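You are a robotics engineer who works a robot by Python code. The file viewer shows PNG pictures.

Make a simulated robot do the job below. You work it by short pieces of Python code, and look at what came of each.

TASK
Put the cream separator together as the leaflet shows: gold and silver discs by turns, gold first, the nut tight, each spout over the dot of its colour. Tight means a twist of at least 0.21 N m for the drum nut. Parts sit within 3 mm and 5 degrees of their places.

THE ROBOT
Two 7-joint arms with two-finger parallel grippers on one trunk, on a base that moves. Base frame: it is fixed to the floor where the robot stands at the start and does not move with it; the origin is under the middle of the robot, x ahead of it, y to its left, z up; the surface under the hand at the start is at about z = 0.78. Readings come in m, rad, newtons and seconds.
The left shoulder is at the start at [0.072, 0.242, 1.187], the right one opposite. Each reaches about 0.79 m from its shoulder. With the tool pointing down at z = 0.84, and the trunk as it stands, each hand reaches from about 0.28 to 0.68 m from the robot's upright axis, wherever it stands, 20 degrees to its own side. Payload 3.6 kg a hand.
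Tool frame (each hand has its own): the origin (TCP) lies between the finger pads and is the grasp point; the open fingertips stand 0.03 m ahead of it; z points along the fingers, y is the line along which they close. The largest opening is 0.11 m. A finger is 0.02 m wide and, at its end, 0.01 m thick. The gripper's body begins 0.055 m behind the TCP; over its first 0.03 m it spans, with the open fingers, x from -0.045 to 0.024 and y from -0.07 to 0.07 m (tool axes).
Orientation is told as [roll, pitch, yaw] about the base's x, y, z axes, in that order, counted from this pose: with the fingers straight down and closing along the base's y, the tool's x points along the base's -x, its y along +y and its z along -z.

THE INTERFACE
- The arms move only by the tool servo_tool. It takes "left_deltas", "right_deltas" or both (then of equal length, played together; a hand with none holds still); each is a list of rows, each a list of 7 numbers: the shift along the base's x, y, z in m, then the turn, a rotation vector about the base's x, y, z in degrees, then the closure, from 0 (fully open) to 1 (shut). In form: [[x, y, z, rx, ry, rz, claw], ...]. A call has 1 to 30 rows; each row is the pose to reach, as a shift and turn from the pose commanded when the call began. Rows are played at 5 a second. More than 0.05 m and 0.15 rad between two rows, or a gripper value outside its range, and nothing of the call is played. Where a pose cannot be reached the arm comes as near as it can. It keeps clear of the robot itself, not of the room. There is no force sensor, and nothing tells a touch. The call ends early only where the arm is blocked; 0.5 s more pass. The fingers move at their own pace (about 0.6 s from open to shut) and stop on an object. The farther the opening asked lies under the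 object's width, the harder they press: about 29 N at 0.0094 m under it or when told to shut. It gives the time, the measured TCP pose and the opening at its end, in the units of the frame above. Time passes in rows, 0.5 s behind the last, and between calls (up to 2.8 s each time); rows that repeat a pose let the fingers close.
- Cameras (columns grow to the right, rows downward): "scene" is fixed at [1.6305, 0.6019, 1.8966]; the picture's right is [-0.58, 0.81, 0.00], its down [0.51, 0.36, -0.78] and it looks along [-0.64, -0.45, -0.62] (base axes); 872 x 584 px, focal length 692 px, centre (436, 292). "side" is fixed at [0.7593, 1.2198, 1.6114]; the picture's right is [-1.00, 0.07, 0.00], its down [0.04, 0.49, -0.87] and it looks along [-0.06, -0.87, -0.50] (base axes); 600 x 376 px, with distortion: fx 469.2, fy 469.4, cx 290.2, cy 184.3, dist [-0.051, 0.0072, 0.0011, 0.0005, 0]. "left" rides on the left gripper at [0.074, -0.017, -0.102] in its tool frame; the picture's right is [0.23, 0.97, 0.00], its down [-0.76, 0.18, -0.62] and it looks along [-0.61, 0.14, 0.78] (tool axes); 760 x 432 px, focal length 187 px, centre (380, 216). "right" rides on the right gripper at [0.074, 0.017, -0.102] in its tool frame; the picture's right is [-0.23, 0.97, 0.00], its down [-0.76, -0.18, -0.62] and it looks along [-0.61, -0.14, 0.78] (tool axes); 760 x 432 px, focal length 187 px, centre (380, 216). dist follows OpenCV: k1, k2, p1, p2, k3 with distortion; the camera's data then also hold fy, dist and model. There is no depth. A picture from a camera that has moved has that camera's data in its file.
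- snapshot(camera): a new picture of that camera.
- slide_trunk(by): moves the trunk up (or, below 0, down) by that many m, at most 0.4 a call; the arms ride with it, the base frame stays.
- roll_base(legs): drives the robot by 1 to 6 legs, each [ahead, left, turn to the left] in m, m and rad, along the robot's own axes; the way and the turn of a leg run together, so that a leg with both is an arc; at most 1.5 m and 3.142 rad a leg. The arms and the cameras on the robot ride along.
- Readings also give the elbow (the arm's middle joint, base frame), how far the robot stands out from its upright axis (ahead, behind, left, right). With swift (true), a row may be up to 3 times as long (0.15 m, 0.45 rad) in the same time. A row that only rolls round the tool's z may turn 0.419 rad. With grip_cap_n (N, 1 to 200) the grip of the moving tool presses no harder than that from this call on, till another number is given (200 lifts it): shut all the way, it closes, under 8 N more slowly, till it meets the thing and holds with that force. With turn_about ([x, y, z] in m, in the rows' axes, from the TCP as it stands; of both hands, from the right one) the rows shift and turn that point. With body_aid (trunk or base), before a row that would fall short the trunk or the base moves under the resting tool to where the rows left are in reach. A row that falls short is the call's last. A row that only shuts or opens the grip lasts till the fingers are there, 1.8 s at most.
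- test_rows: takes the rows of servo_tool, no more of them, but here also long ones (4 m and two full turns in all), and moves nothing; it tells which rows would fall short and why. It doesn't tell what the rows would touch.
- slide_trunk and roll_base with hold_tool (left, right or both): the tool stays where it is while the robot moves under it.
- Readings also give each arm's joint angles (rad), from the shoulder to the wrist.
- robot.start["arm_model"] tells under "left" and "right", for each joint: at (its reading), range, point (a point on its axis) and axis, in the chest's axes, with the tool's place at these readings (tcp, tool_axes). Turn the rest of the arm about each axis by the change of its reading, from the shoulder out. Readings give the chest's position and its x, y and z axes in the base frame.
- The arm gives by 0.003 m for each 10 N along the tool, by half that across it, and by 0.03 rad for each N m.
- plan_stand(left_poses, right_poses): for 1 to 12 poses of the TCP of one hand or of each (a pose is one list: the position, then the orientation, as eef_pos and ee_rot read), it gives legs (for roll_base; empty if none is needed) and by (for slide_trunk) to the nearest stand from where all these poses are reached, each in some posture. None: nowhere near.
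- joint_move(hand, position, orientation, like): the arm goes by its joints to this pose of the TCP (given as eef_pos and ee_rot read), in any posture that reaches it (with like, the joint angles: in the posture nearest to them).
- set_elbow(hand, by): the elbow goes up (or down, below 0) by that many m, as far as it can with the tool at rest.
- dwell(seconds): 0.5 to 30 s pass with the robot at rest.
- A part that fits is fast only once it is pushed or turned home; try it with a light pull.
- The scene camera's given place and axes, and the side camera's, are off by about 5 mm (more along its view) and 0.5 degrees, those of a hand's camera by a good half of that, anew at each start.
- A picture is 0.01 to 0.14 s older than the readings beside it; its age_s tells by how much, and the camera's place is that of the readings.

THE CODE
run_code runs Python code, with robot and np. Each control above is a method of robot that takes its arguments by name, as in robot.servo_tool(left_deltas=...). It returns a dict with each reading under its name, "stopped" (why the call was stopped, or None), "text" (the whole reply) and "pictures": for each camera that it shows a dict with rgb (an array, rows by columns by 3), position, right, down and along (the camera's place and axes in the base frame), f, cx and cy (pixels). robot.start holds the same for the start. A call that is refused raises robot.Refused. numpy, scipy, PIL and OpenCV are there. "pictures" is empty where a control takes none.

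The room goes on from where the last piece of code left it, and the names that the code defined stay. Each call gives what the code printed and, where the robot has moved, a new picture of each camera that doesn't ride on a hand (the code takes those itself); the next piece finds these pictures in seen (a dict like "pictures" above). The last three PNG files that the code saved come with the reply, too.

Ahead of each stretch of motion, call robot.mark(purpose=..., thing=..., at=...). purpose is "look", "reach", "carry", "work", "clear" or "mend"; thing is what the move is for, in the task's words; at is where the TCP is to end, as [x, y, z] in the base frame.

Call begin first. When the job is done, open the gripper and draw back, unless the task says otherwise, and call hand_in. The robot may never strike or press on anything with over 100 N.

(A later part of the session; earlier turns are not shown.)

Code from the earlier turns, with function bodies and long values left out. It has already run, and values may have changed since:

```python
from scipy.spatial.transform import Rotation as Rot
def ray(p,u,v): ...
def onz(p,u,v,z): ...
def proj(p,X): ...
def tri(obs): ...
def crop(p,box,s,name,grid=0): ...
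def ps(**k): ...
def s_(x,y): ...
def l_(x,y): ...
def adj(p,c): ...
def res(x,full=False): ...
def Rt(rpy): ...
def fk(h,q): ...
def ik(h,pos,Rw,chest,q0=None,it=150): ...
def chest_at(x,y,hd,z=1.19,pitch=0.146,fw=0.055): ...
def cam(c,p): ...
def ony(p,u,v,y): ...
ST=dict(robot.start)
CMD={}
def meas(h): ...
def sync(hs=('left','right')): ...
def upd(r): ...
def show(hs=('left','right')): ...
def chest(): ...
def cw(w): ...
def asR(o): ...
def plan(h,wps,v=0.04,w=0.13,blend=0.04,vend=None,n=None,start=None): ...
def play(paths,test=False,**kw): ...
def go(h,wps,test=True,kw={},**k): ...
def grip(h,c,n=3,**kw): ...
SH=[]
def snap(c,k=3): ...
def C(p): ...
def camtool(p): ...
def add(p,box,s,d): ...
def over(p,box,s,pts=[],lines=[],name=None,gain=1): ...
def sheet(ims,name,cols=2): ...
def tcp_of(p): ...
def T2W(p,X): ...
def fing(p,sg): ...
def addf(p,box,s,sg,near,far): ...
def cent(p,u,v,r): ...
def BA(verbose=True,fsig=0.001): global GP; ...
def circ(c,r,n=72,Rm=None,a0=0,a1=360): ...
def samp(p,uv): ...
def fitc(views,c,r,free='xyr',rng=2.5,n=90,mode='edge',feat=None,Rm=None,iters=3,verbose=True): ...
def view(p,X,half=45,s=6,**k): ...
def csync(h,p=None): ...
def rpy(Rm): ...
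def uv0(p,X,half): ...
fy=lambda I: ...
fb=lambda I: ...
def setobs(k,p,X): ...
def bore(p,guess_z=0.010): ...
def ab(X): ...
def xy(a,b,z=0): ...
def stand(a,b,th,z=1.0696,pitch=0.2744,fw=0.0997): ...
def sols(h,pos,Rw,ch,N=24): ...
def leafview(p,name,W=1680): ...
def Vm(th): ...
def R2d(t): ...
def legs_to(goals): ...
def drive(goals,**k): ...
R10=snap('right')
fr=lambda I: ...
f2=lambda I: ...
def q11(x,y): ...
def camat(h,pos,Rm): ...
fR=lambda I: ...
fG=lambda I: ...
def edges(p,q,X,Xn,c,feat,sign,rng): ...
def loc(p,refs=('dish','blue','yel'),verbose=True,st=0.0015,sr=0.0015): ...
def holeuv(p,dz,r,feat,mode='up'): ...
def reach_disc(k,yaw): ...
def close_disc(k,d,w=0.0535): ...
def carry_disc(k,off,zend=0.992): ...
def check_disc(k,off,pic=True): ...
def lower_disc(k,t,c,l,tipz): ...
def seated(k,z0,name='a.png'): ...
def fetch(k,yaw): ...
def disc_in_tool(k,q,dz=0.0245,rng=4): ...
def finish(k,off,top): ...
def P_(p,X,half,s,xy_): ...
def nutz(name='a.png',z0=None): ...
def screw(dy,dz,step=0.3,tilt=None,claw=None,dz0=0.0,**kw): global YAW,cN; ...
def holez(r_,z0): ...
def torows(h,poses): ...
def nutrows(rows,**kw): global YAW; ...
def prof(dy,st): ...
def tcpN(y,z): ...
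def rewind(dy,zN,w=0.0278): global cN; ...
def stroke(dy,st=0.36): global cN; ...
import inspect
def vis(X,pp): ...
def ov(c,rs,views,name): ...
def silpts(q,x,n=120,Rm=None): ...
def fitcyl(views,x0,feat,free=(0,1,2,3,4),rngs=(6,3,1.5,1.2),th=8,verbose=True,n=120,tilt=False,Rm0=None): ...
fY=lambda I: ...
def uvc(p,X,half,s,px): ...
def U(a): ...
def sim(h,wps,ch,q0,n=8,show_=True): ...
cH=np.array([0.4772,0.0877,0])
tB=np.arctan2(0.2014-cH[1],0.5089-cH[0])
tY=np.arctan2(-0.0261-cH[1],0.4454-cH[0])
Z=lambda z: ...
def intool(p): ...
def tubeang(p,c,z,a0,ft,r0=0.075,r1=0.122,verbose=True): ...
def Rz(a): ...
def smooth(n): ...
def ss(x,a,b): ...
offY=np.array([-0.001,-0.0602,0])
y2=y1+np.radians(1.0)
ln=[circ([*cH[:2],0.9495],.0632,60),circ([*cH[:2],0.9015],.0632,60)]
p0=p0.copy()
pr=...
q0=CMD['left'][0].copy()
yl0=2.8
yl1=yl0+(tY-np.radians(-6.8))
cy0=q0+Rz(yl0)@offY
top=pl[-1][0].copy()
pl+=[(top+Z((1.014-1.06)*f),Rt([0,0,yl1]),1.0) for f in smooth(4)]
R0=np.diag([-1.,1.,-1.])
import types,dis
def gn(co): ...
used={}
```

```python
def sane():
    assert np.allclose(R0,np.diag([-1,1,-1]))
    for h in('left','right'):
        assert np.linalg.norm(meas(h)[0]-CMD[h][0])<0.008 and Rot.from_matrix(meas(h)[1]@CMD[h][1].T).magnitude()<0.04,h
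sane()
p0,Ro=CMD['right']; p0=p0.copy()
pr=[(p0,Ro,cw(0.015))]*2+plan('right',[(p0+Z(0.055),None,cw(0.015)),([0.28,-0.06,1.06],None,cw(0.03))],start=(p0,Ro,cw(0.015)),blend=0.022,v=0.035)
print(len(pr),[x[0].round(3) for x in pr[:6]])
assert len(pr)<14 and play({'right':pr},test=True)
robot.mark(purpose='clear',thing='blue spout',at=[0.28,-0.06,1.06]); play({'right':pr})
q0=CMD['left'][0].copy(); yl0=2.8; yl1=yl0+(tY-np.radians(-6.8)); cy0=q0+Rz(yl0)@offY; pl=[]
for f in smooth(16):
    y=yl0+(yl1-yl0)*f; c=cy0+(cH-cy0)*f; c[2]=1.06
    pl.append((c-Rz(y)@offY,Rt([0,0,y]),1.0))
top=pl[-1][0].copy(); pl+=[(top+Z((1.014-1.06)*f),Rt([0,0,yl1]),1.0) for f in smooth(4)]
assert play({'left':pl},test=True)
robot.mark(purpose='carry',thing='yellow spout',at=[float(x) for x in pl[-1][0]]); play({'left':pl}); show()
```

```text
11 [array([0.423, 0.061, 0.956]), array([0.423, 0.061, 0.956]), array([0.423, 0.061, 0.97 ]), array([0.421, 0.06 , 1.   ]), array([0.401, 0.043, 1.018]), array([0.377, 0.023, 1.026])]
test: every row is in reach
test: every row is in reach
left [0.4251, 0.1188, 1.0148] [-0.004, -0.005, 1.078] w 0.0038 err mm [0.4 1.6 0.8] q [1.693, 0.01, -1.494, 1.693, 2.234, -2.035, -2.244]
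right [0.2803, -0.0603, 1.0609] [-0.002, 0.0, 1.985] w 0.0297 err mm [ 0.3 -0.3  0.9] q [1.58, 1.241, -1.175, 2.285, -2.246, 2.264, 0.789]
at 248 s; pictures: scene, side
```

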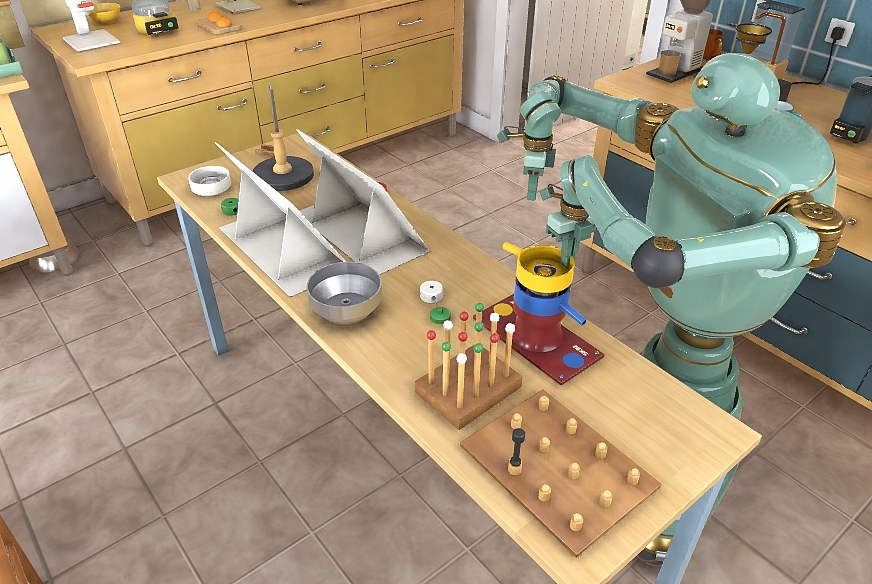

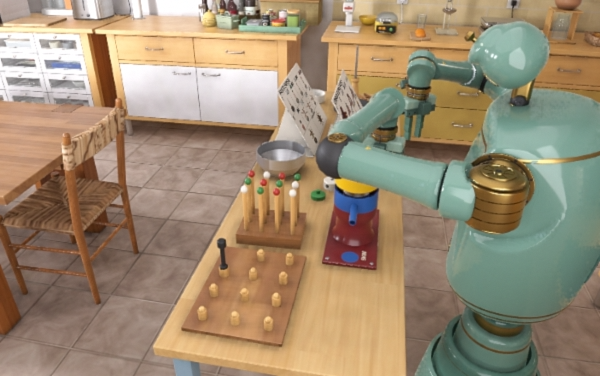

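```python
L25=snap('left'); R25=snap('right'); S25=snap('scene')
L25c=loc(L25,refs=('yel',)); R25c=loc(R25,refs=('yel',))
x=fitcyl([intool(L25)],[-0.001,-0.0602,-0.009,-0.047,0.0632],fY,free=(0,1,2,3),rngs=(4,2,1.2))
xy_=fitcyl([R25c,L25c,S25],[*cH[:2],1.005,0.967,0.0632],fY,free=(0,1,2,3),tilt=True)
for v in (R25c,L25c,S25): fitcyl([v],xy_[:5],fY,free=(0,1))
print('blue')
for v in (R25c,L25c,S25): fitcyl([v],[*cH[:2],0.9495,0.9015,0.0632],fb,free=(0,1),rngs=(2,1.2))
for p in (S25,L25c,R25c): tubeang(p,xy_[:2],xy_[3]+0.0125,tY,fY)
ln=[circ(xy_[:3],.0632,60),circ([*xy_[:2],xy_[3]],.0632,60),circ([*cH[:2],0.9495],.0632,60),circ([*cH[:2],0.9015],.0632,60),circ([*cH[:2],0.9805],0.004,20)]
over(L25c,(120,0,500,300),4,lines=ln,name='a.png'); sheet([view(R25c,[*cH[:2],0.95],110,4,lines=ln),view(S25,[*cH[:2],0.95],55,8,lines=ln)],'b.png')
```

```text
loc left [ 0.0003  0.0009 -0.0003] [-0.0003  0.     -0.    ] [(32, 0.06)]
loc right [-0.0005 -0.0002  0.0009] [ 0. -0. -0.] [(66, 0.07)]
cyl [-0.0009 -0.0603 -0.01   -0.049   0.0632  0.      0.    ] [(81, 0.17)]
cyl [ 0.4774  0.0883  1.0062  0.9698  0.0632  0.0038 -0.0129] [(89, 0.19), (79, 0.17), (104, 0.47)]
cyl [0.4772 0.0892 1.0062 0.9698 0.0632 0.     0.    ] [(87, 0.3)]
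cyl [0.478  0.0883 1.0062 0.9698 0.0632 0.     0.    ] [(79, 0.2)]
cyl [0.4766 0.0868 1.0062 0.9698 0.0632 0.     0.    ] [(101, 0.31)]
blue
cyl [0.4772 0.0876 0.9495 0.9015 0.0632 0.     0.    ] [(68, 0.07)]
cyl [0.4776 0.0877 0.9495 0.9015 0.0632 0.     0.    ] [(35, 0.19)]
cyl [0.4778 0.088  0.9495 0.9015 0.0632 0.     0.    ] [(74, 0.19)]
scene tube -104.01 n 12 sd 1.05 w 6.875
Traceback (most recent call last):
  File "code154", line 8, in <module>
    for p in (S25,L25c,R25c): tubeang(p,xy_[:2],xy_[3]+0.0125,tY,fY)
                              ~~~~~~~^^^^^^^^^^^^^^^^^^^^^^^^^^^^^^^
  File "code145", line 12, in tubeang
    res=np.array(res); a=a0+np.median(res[:,0])
                                      ~~~^^^^^
IndexError: too many indices for array: array is 1-dimensional, but 2 were indexed
at 248 s; pictures: none, as the robot has not moved
```

```python
tubeang(R25c,xy_[:2],xy_[3]+0.0125,tY,fY)
tl=np.array([np.r_[xy_[:2],xy_[3]+0.0125+0.009*(0.131-r)/0.068]+r*U(tY) for r in np.linspace(0.063,0.131,12)])
ln=[circ(xy_[:3],.0632,60),circ([*xy_[:2],xy_[3]],.0632,60),circ([*cH[:2],0.9495],.0632,60),circ([*cH[:2],0.9015],.0632,60),circ([*cH[:2],0.9805],0.004,20),tl]
over(L25c,(120,0,500,300),4,lines=ln,name='a.png'); sheet([view(R25c,[*cH[:2],0.95],110,4,lines=ln),view(S25,[*cH[:2],0.95],55,8,lines=ln)],'b.png')
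```

```text
right tube -106.62 n 11 sd 0.13 w 23.25
at 248 s; pictures: a.png, b.png
```

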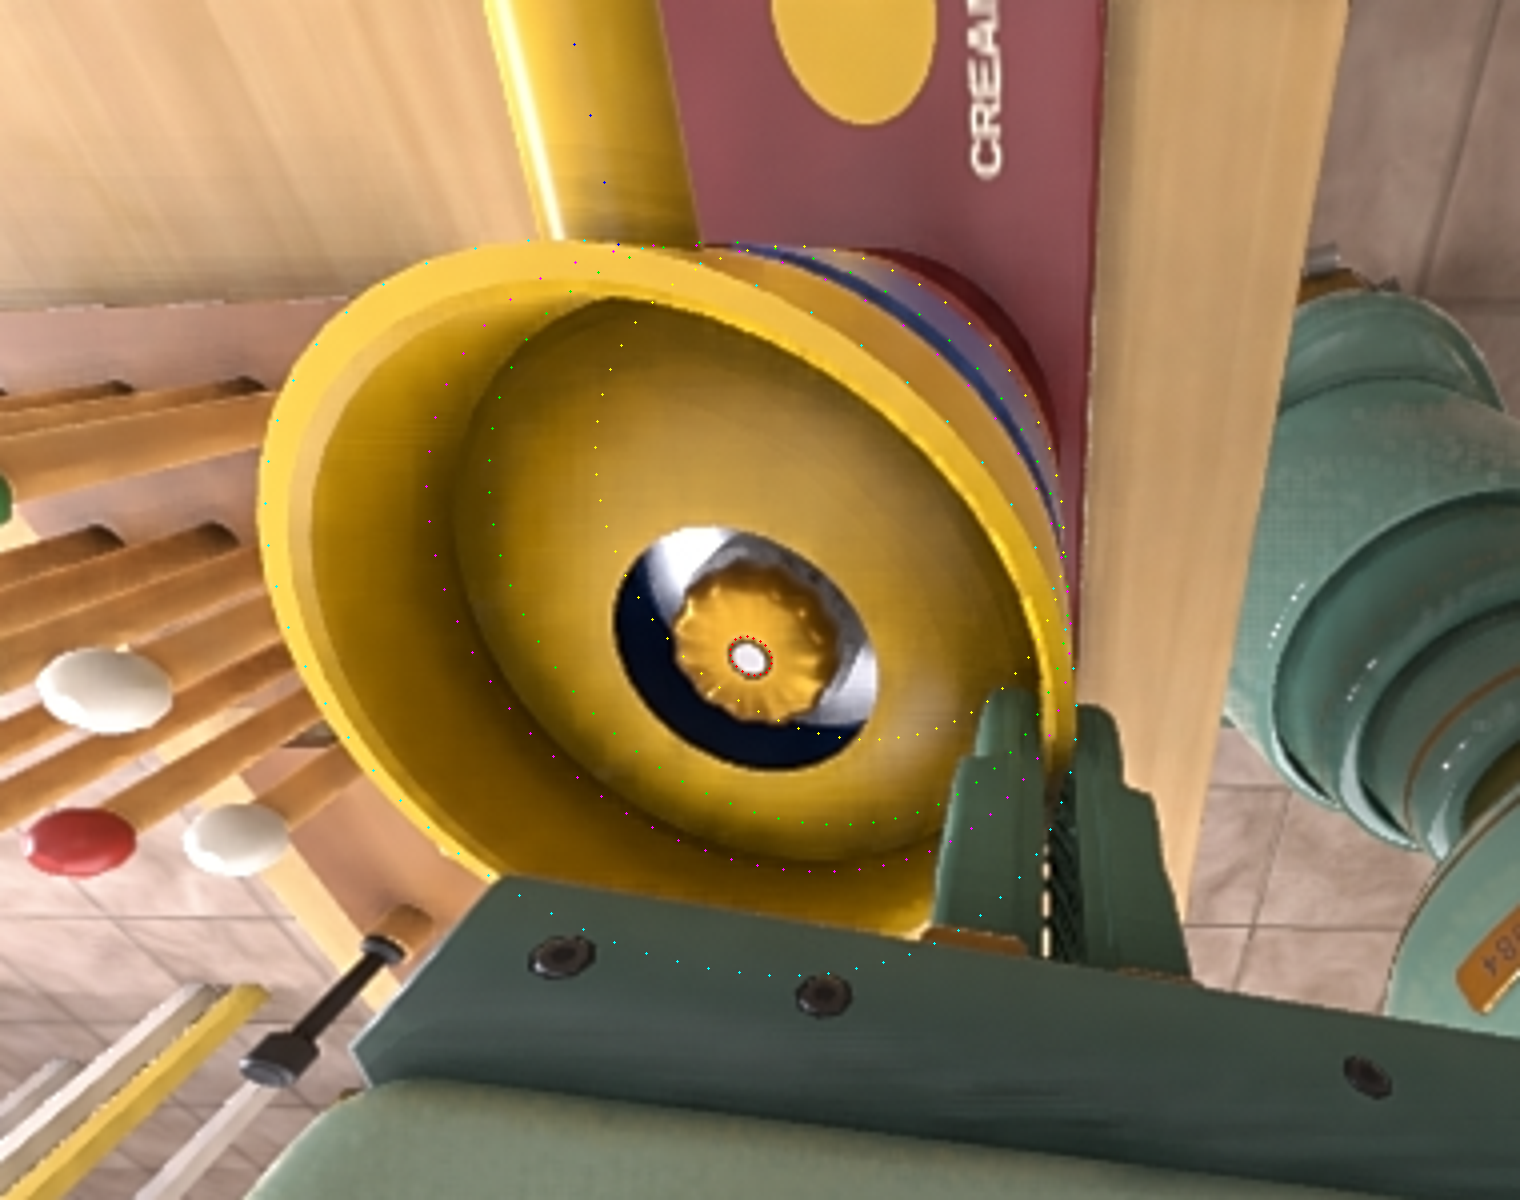

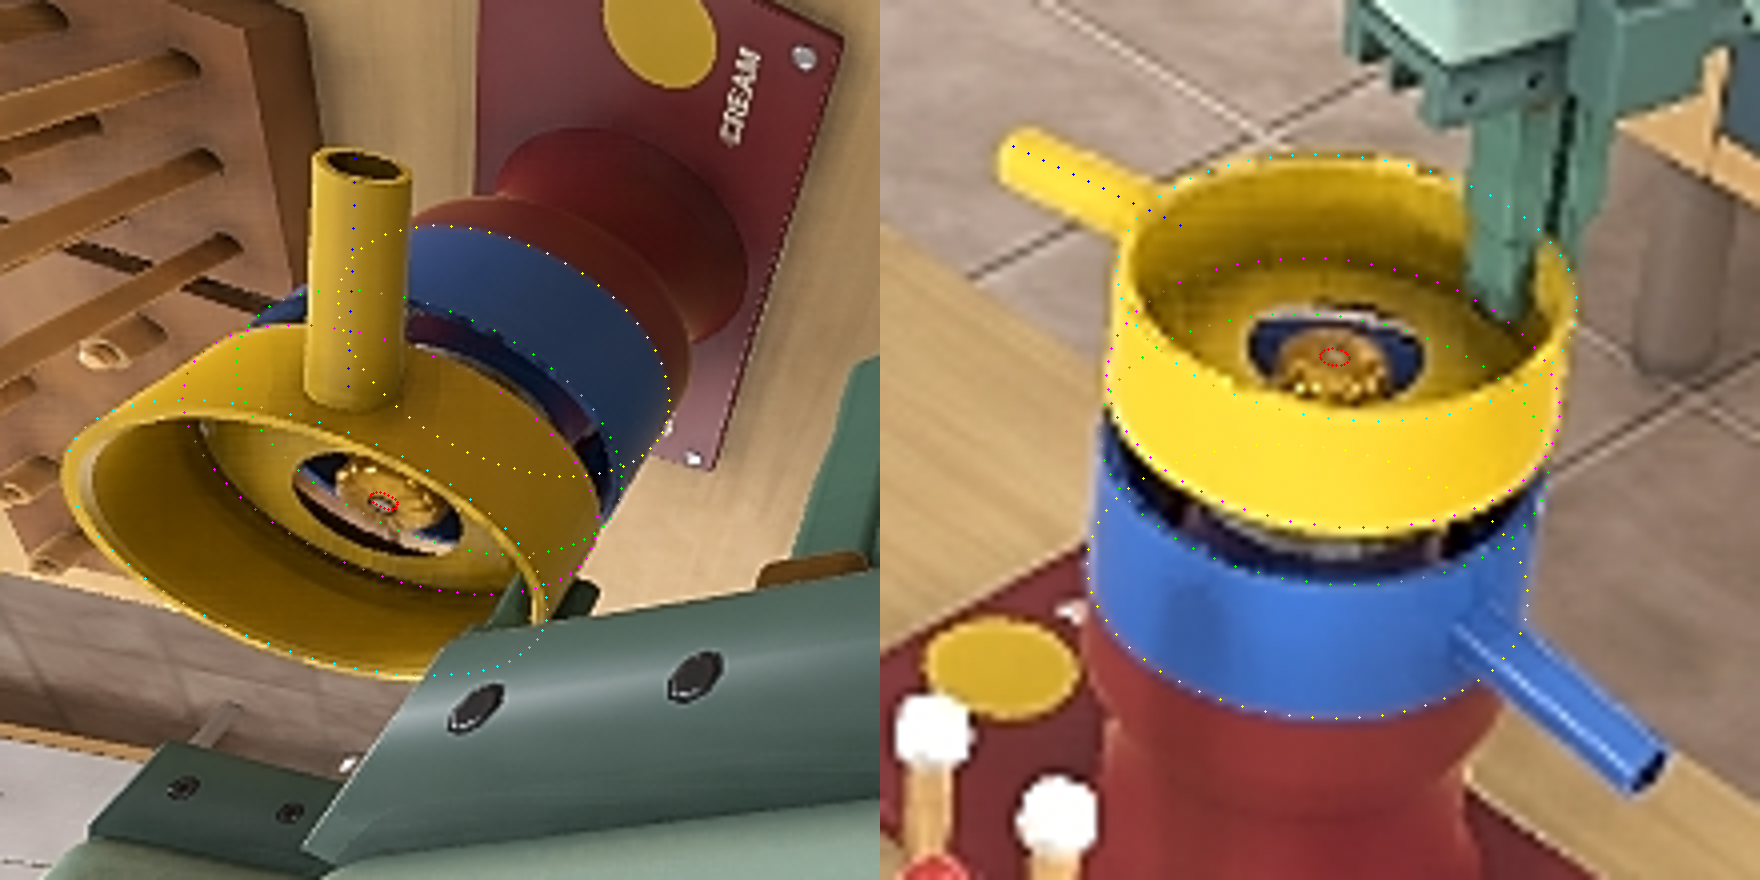

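```python
sane()
p0=CMD['left'][0].copy(); cc=p0+Rz(yl1)@offY+np.array([-0.0002,-0.0008,0]); yl2=yl1+np.radians(0.8)
pe=cc-Rz(yl2)@offY; pe[2]=p0[2]-0.0195
robot.mark(purpose='carry',thing='yellow spout',at=[float(x) for x in pe])
pl=[(np.r_[pe[:2],p0[2]-d],Rt([0,0,yl2]),1.0) for d in (0.004,0.009,0.013,0.017,0.0195)]
play({'left':pl}); show(['left'])
```

```text
left [0.4249, 0.116, 0.9953] [-0.01, -0.001, 1.091] w 0.0038 err mm [0.8 0.3 0.8] q [1.649, 0.009, -1.51, 1.693, 2.173, -2.014, -2.243]
at 249 s; pictures: scene, side
```

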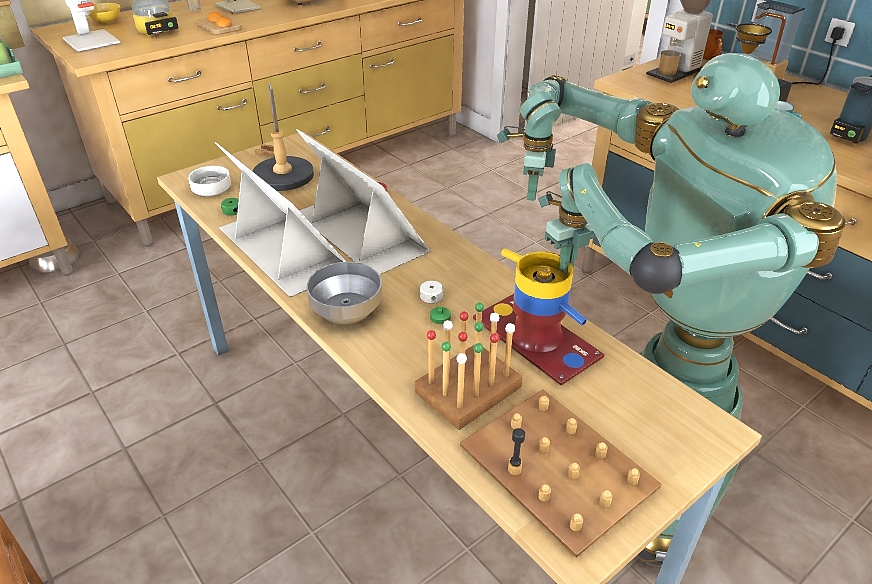

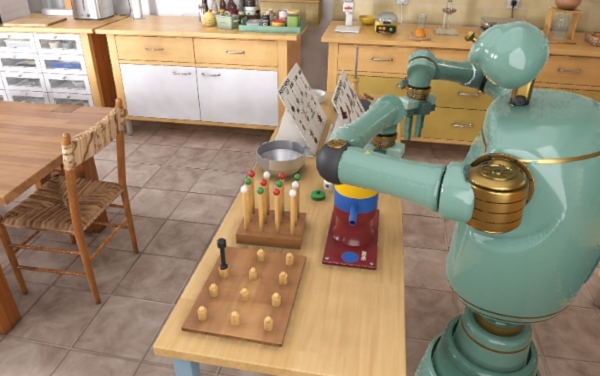

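```python
L26=snap('left'); R26=snap('right'); S26=snap('scene'); D26=snap('side')
L26c=loc(L26,refs=('yel',)); R26c=loc(R26,refs=('yel',))
xy_=fitcyl([R26c,L26c,S26],[*cH[:2],0.987,0.9495,0.0632],fY,free=(0,1,2,3),tilt=True)
tubeang(R26c,xy_[:2],0.9495+0.0125,tY,fY); tubeang(S26,cH[:2],0.9015+0.014,tB,fb); tubeang(D26,cH[:2],0.9015+0.014,tB,fb)
ln=[circ([*cH[:2],0.9875],.0632,60),circ([*cH[:2],0.9495],.0632,60),circ([*cH[:2],0.9015],.0632,60)]
sheet([view(R26c,[*cH[:2],0.95],110,4,lines=ln),view(S26,[*cH[:2],0.95],55,8,lines=ln)],'a.png')
sheet([crop(S26,(178,155,258,225),9,'t.png'),crop(S26,(298,252,392,332),8,'t.png'),crop(R10,(430,0,580,150),4,'t.png'),crop(D26,(245,130,335,210),8,'t.png')],'b.png')
crop(R26,(0,0,760,432),2,'c.png')
```

```text
loc left [ 0.0005  0.0003 -0.    ] [-0.0001 -0.0001 -0.0001] [(31, 0.06)]
loc right [-0.0005 -0.0003  0.0008] [-0.  0. -0.] [(66, 0.07)]
cyl [ 0.4772  0.0876  0.988   0.951   0.0632 -0.0056 -0.0086] [(105, 0.36), (80, 0.18), (103, 0.59)]
right tube -105.17 n 10 sd 0.28 w 20.875
scene tube 72.99 n 12 sd 0.23 w 8.375
side tube 74.4 n 12 sd 0.73 w 7.0625
at 249 s; pictures: t.png, b.png, c.png
```

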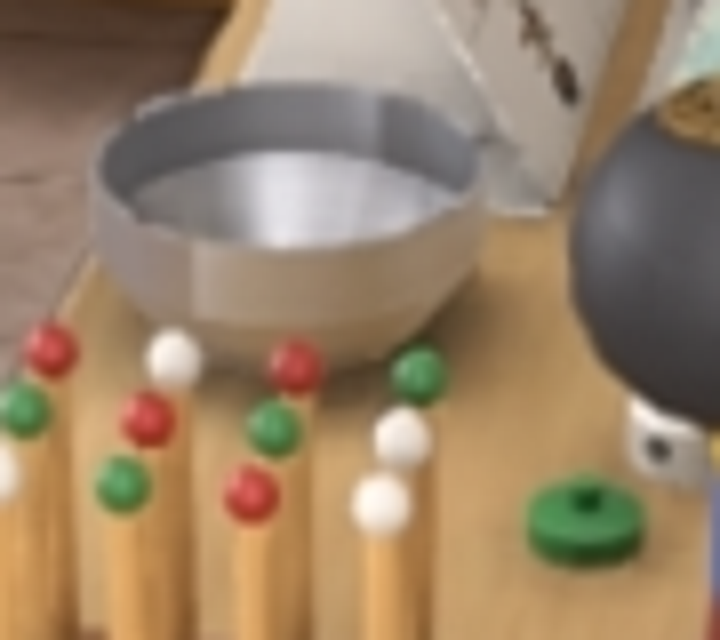

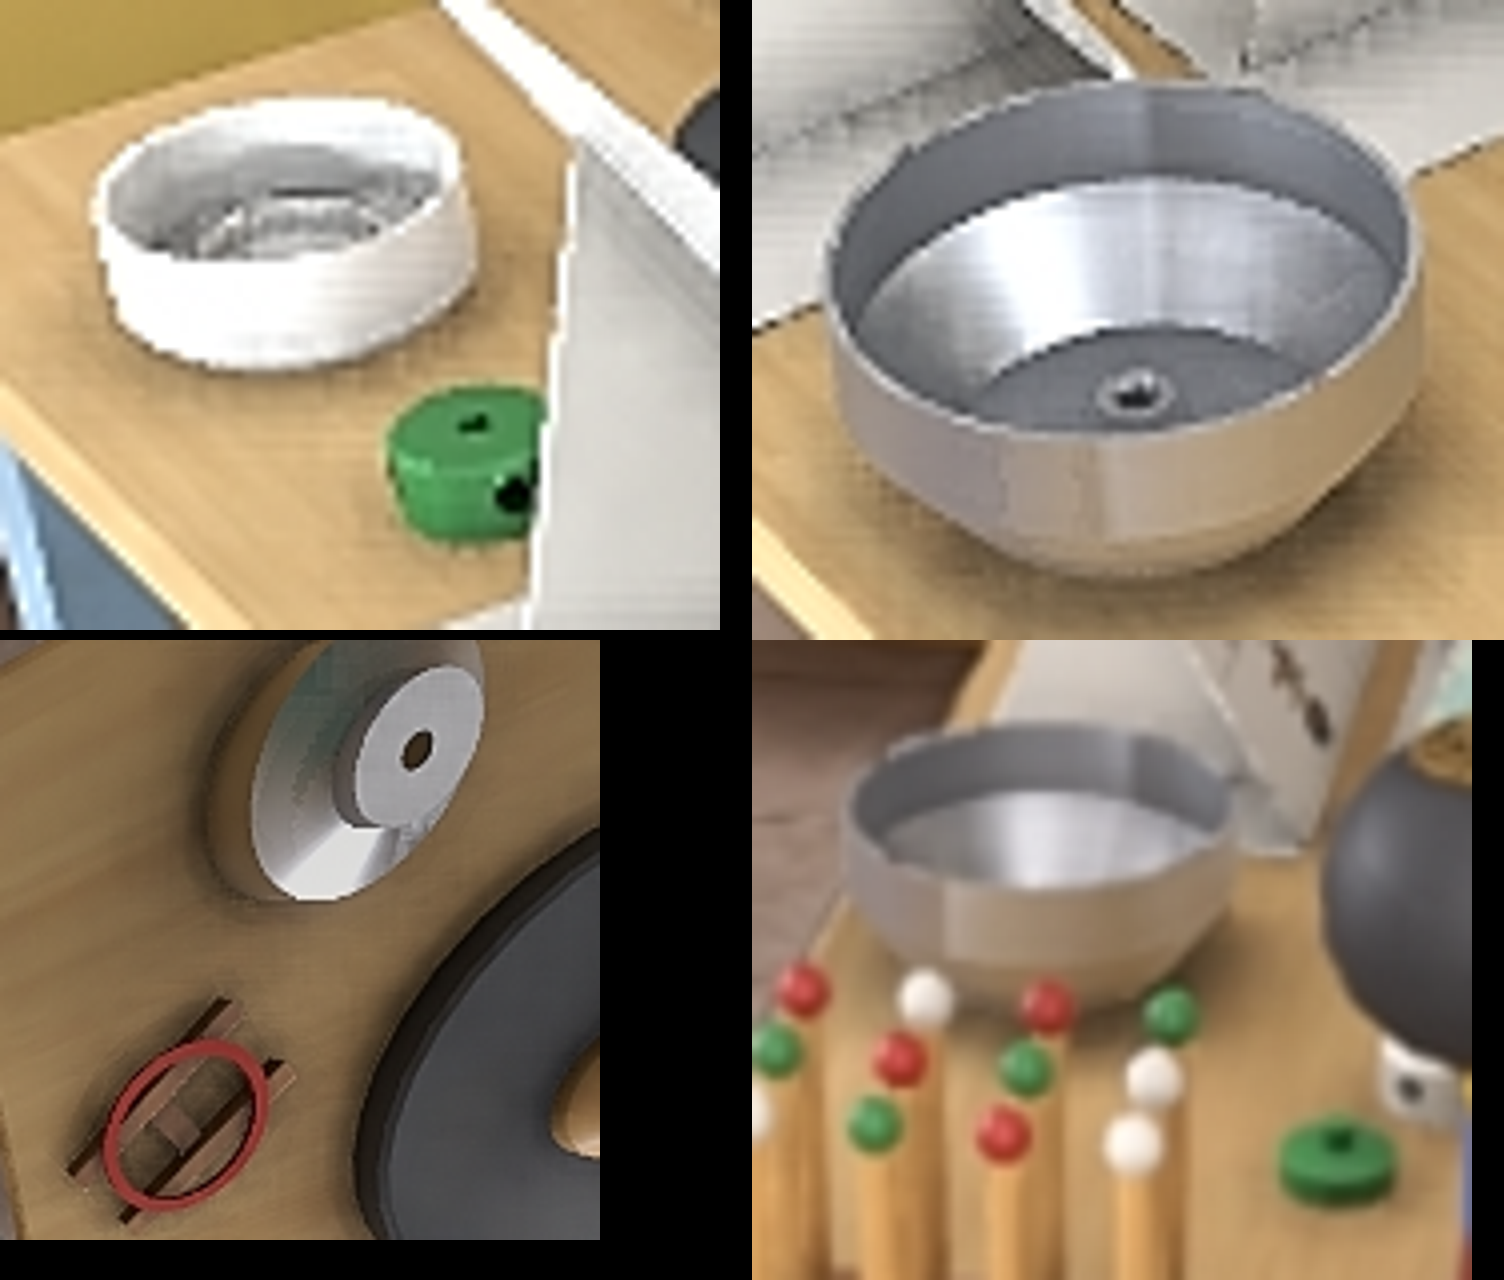

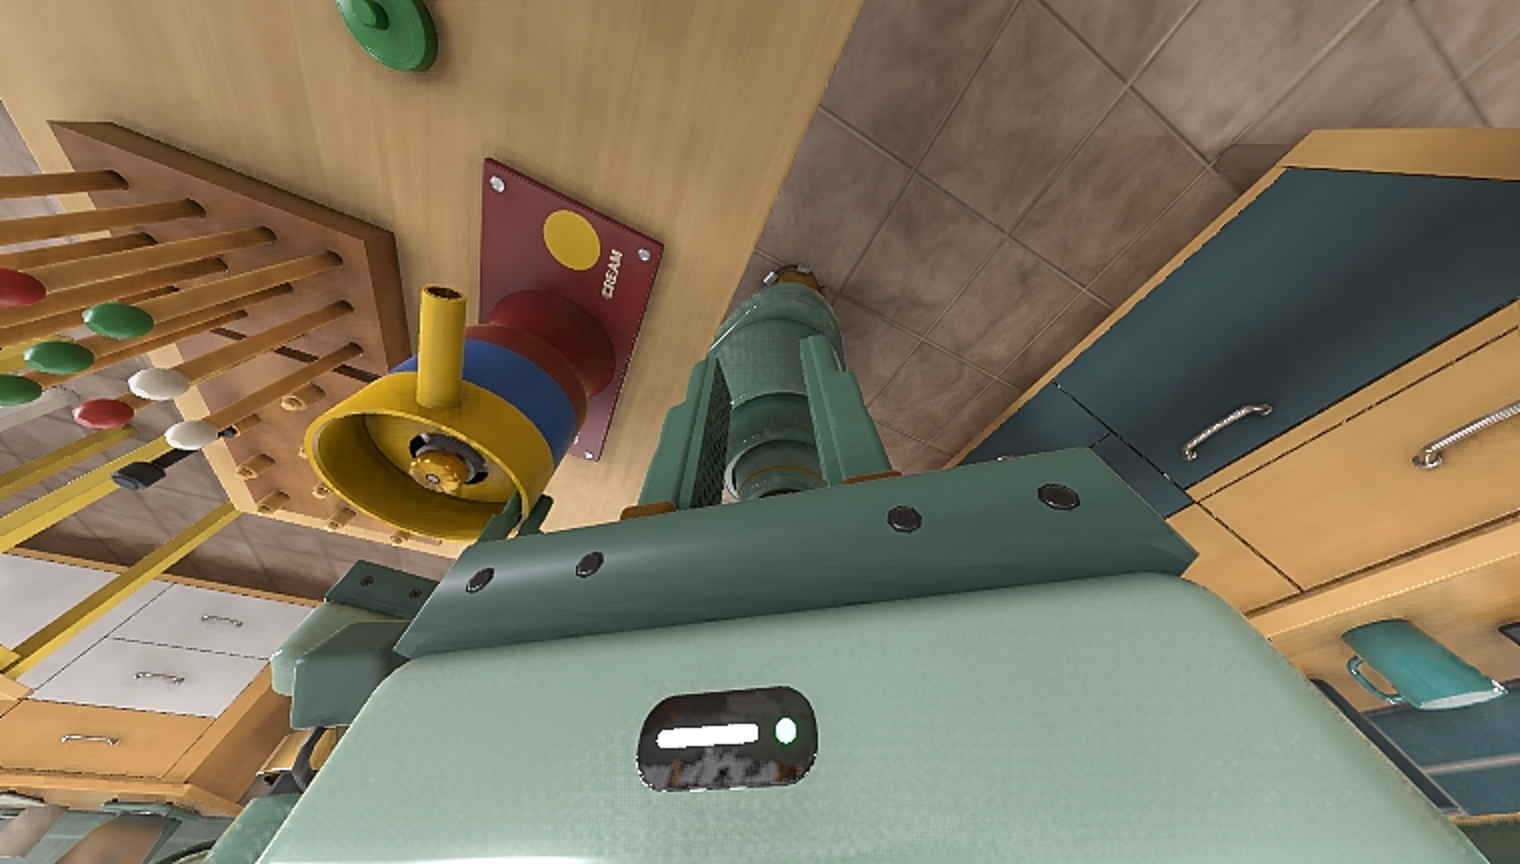

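```python
ln=[circ([*cH[:2],0.9875],.0632,60),circ([*cH[:2],0.9495],.0632,60),circ([*cH[:2],0.9015],.0632,60)]
sheet([view(R26c,[*cH[:2],0.95],85,5,lines=ln),view(S26,[*cH[:2],0.95],53,8,lines=ln),view(L26c,[*cH[:2],0.96],105,4,lines=ln),view(D26,[*cH[:2],0.95],42,10,lines=ln)],'a.png')
for nm,X in [('chamber',[0.44,-1.13,0.80]),('bowl',[0.664,-0.355,0.85]),('float',[0.551,-0.145,0.8])]:
    print(nm)
    for i,v in enumerate(SH):
        if 'name' not in v: continue
        r=vis(X,v)
        if r and r[0]>(330 if nm=='chamber' else 600) : print(' ',i,v['name'],r,np.round(v['position'],2))
```

```text
chamber
  5 right (373, 13, 232) [ 0.32 -0.09  1.18]
  6 right (344, 65, 329) [ 0.6  -0.05  1.03]
  10 right (344, 65, 329) [ 0.6  -0.05  1.03]
  11 right (413, 20, 357) [ 0.61 -0.11  0.95]
  14 right (415, 19, 358) [ 0.61 -0.11  0.95]
  26 right (390, 521, 212) [-0.02 -1.24  1.18]
  27 left (356, 300, 235) [ 0.08 -0.89  1.18]
  30 left (744, 564, 257) [ 0.12 -1.08  0.96]
  31 right (389, 520, 212) [-0.02 -1.23  1.18]
  32 left (829, 587, 279) [ 0.12 -1.08  0.93]
  33 left (342, 374, 254) [ 0.09 -0.88  1.15]
  34 right (446, 415, 314) [ 0.01 -1.03  0.99]
  35 right (399, 523, 203) [ 0.   -1.23  1.19]
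bowl
  6 right (641, 260, 270) [ 0.6  -0.05  1.03]
  10 right (641, 260, 270) [ 0.6  -0.05  1.03]
  11 right (957, 243, 310) [ 0.61 -0.11  0.95]
  14 right (961, 242, 310) [ 0.61 -0.11  0.95]
  104 left (667, 57, 358) [0.7  0.24 0.93]
  105 left (667, 57, 358) [0.7  0.24 0.93]
  138 left (644, 687, 176) [0.54 0.13 1.11]
  152 left (769, 12, 132) [0.41 0.06 1.1 ]
float
  6 right (973, 277, 97) [ 0.6  -0.05  1.03]
  10 right (973, 277, 97) [ 0.6  -0.05  1.03]
  11 right (1972, 257, 2) [ 0.61 -0.11  0.95]
  14 right (1984, 256, 1) [ 0.61 -0.11  0.95]
  53 left (825, 83, 273) [0.62 0.26 0.93]
  54 left (824, 84, 273) [0.62 0.26 0.93]
  60 left (757, 51, 285) [0.64 0.34 0.93]
  61 left (757, 52, 287) [0.64 0.34 0.93]
  76 left (702, 24, 297) [0.67 0.41 0.93]
  77 left (702, 23, 297) [0.67 0.41 0.93]
  134 left (686, 214, 92) [0.41 0.05 1.12]
  136 left (701, 213, 95) [0.41 0.05 1.11]
  144 left (730, 207, 85) [0.41 0.05 1.11]
  146 left (733, 206, 85) [0.41 0.05 1.11]
  148 left (748, 203, 81) [0.41 0.05 1.1 ]
  150 left (748, 203, 81) [0.41 0.05 1.1 ]
  152 left (693, 213, 108) [0.41 0.06 1.1 ]
  157 right (660, 445, 244) [ 0.35 -0.02  1.  ]
  159 right (775, 458, 277) [ 0.35 -0.02  0.94]
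  164 left (691, 676, 41) [0.57 0.28 1.17]
  167 left (691, 676, 40) [0.57 0.28 1.17]
  171 right (771, 187, 6) [ 0.29 -0.13  1.16]
  174 right (770, 187, 6) [ 0.29 -0.13  1.16]
at 249 s; pictures: a.png
```

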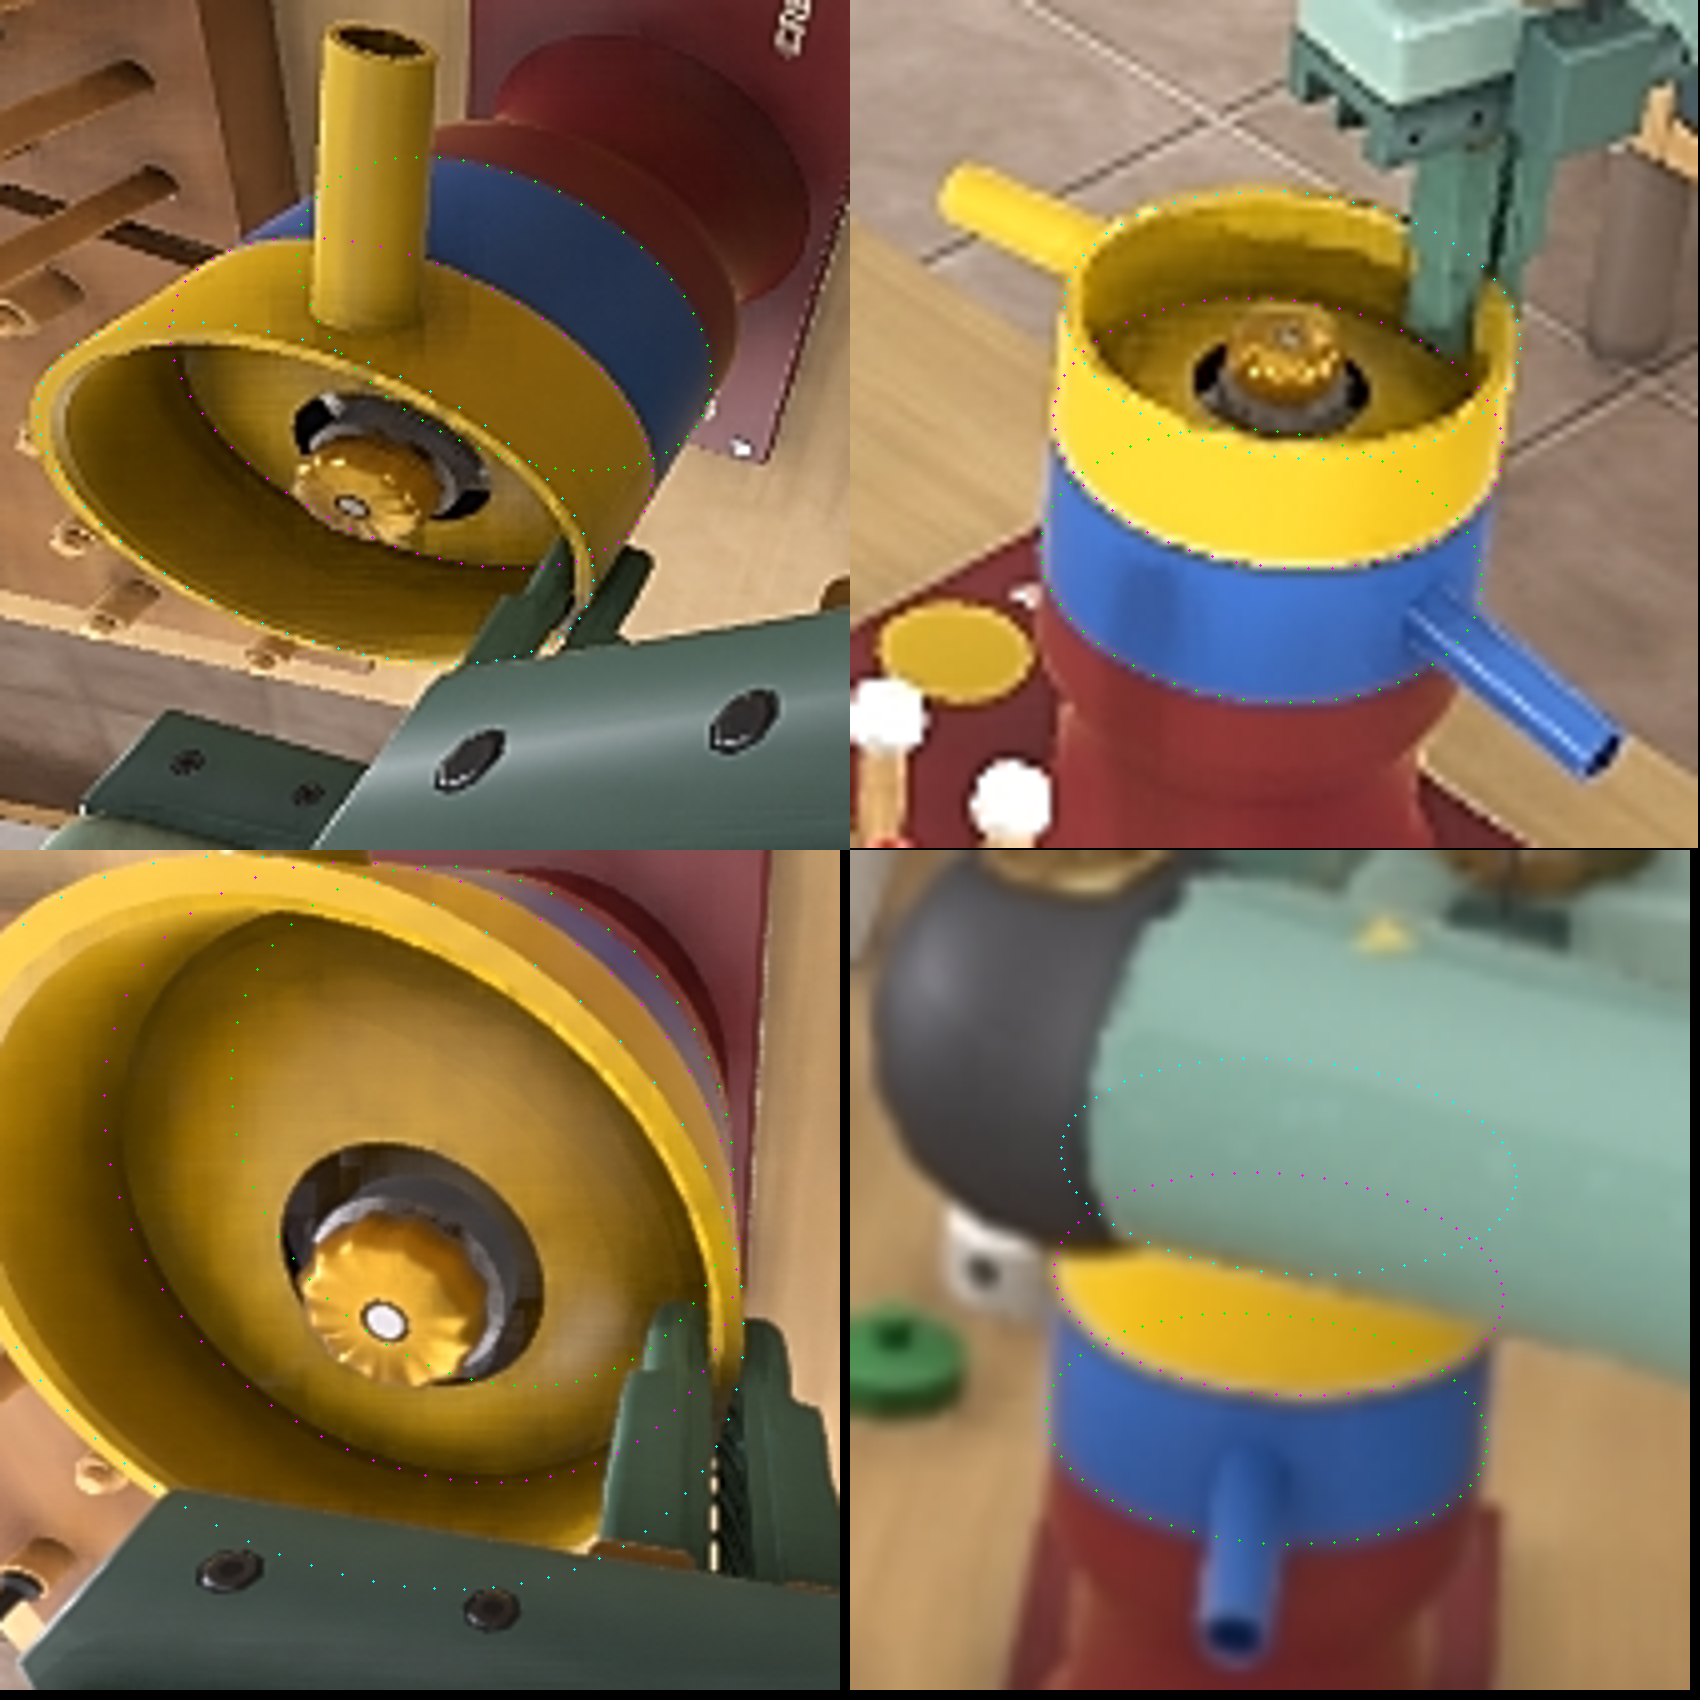

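```python
Xc=[0.44,-1.13,0.80]
sheet([view(SH[i],Xc,h,s) for i,h,s in((26,48,6),(27,36,8),(30,96,3),(32,96,3),(34,36,8),(35,48,6))],'a.png',cols=3)
sheet([view(SH[i],[0.664,-0.355,0.84],h,s) for i,h,s in((6,100,4),(11,135,3),(138,135,3))]+[view(SH[i],[0.551,-0.145,0.795],h,s) for i,h,s in((6,50,8),(148,57,7),(159,33,12))],'b.png',cols=3)
crop(SH[26],(0,0,760,432),2,'c.png')
```

```text
at 249 s; pictures: a.png, c.png
```

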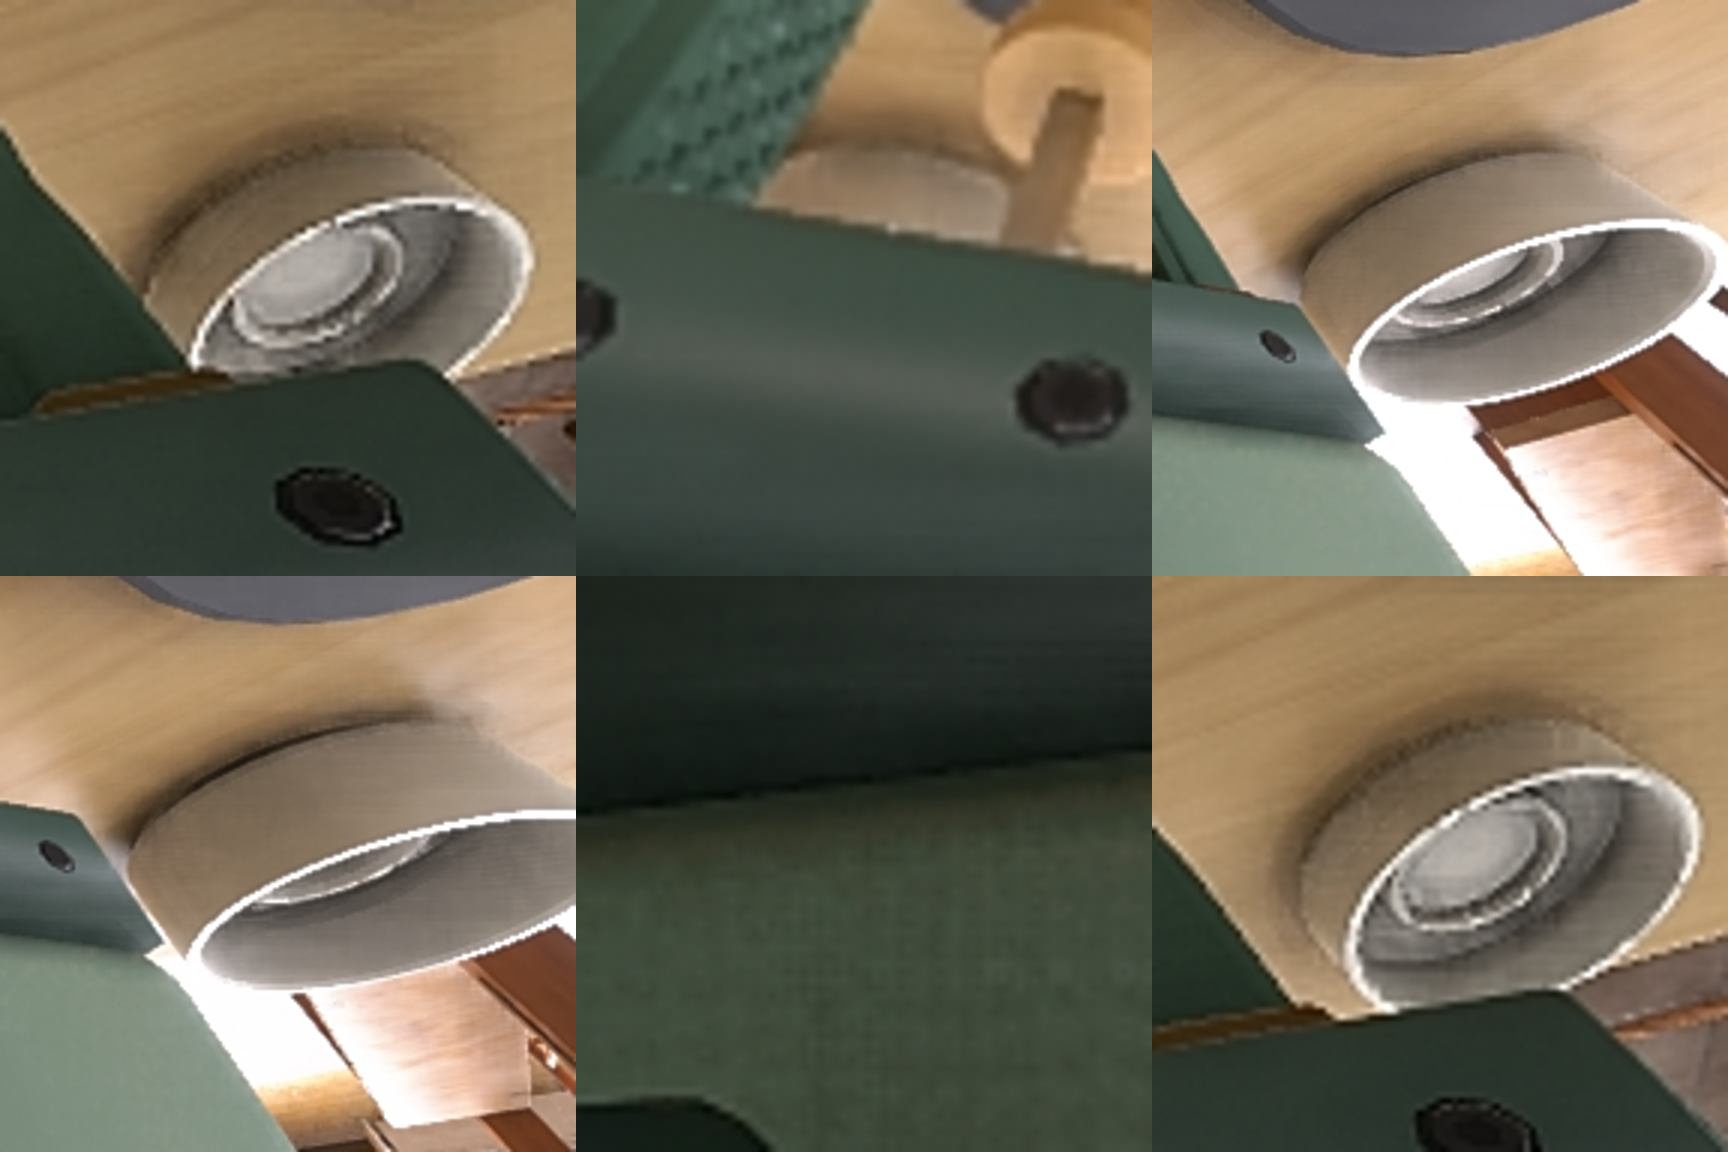

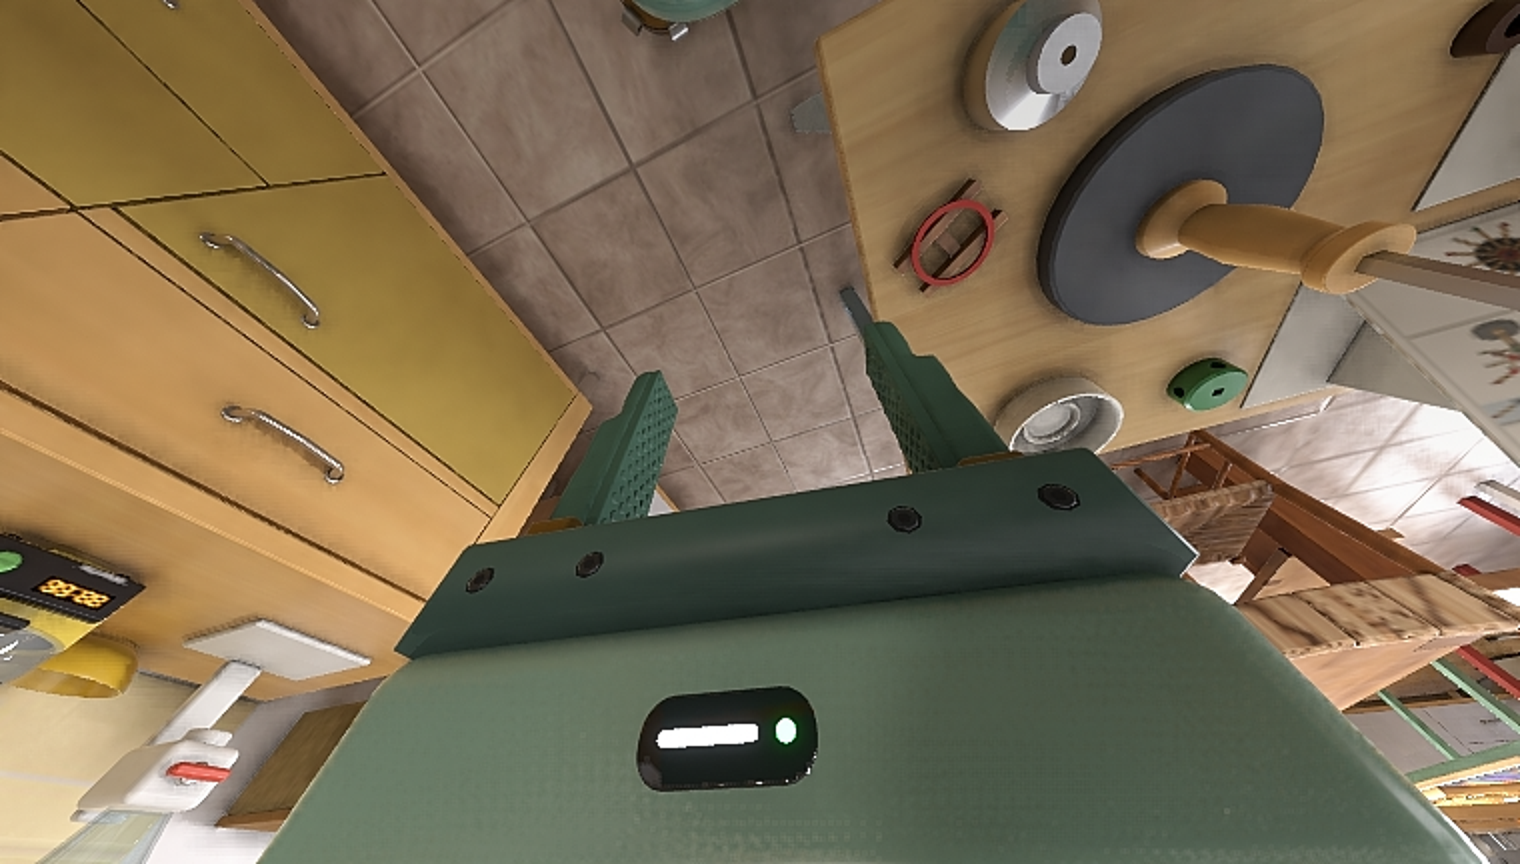

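```python
c1=tri([(C(SH[26]),*uvc(SH[26],Xc,48,6,(360,305))),(C(SH[30]),*uvc(SH[30],Xc,96,3,(1530-1152,312))),(C(SH[35]),*uvc(SH[35],Xc,48,6,(1520-1152,895-576))),(C(S26),178+280/9,155+180/9)]); print(c1)
fBl=lambda I:I[...,2]
xc=fitc([SH[26],SH[30],SH[35],SH[32],S26],c1[0],0.061,free='xyzr',mode='ridge',feat=fBl,rng=4,iters=4); print(ab(xc))
xcc=fitc([SH[26],SH[30],SH[35]],[*xc[:2],0.80],0.033,free='zr',mode='ridge',feat=fBl,rng=3,iters=4)
ln=[circ(xc[:3],xc[3],48),circ([*xc[:2],0.785],0.063,48),circ(xcc[:3],xcc[3],36)]
sheet([view(SH[i],Xc,h,s,lines=ln) for i,h,s in((26,48,6),(30,96,3),(35,48,6))]+[view(S26,Xc,32,9,lines=ln)],'a.png',cols=2)
sheet([view(SH[i],[0.664,-0.355,0.84],h,s) for i,h,s in((6,100,3),(11,150,2),(138,150,2))]+[view(SH[i],[0.551,-0.145,0.795],h,s) for i,h,s in((6,50,6),(148,50,6),(159,30,10))],'b.png',cols=3)
```

```text
(array([ 0.4474, -1.1158,  0.8203]), [array([0.6, 1.5]), array([-1.2,  1.5]), array([-0.3, -0.5]), array([1.1, 0.7])])
circle [ 0.4515 -1.1187  0.8222  0.0613] n 308 mad px 0.36
[ 0.7357 -0.9559]
circle [ 0.4515 -1.1187  0.796   0.0324] n 209 mad px 0.38
at 249 s; pictures: a.png, b.png
```

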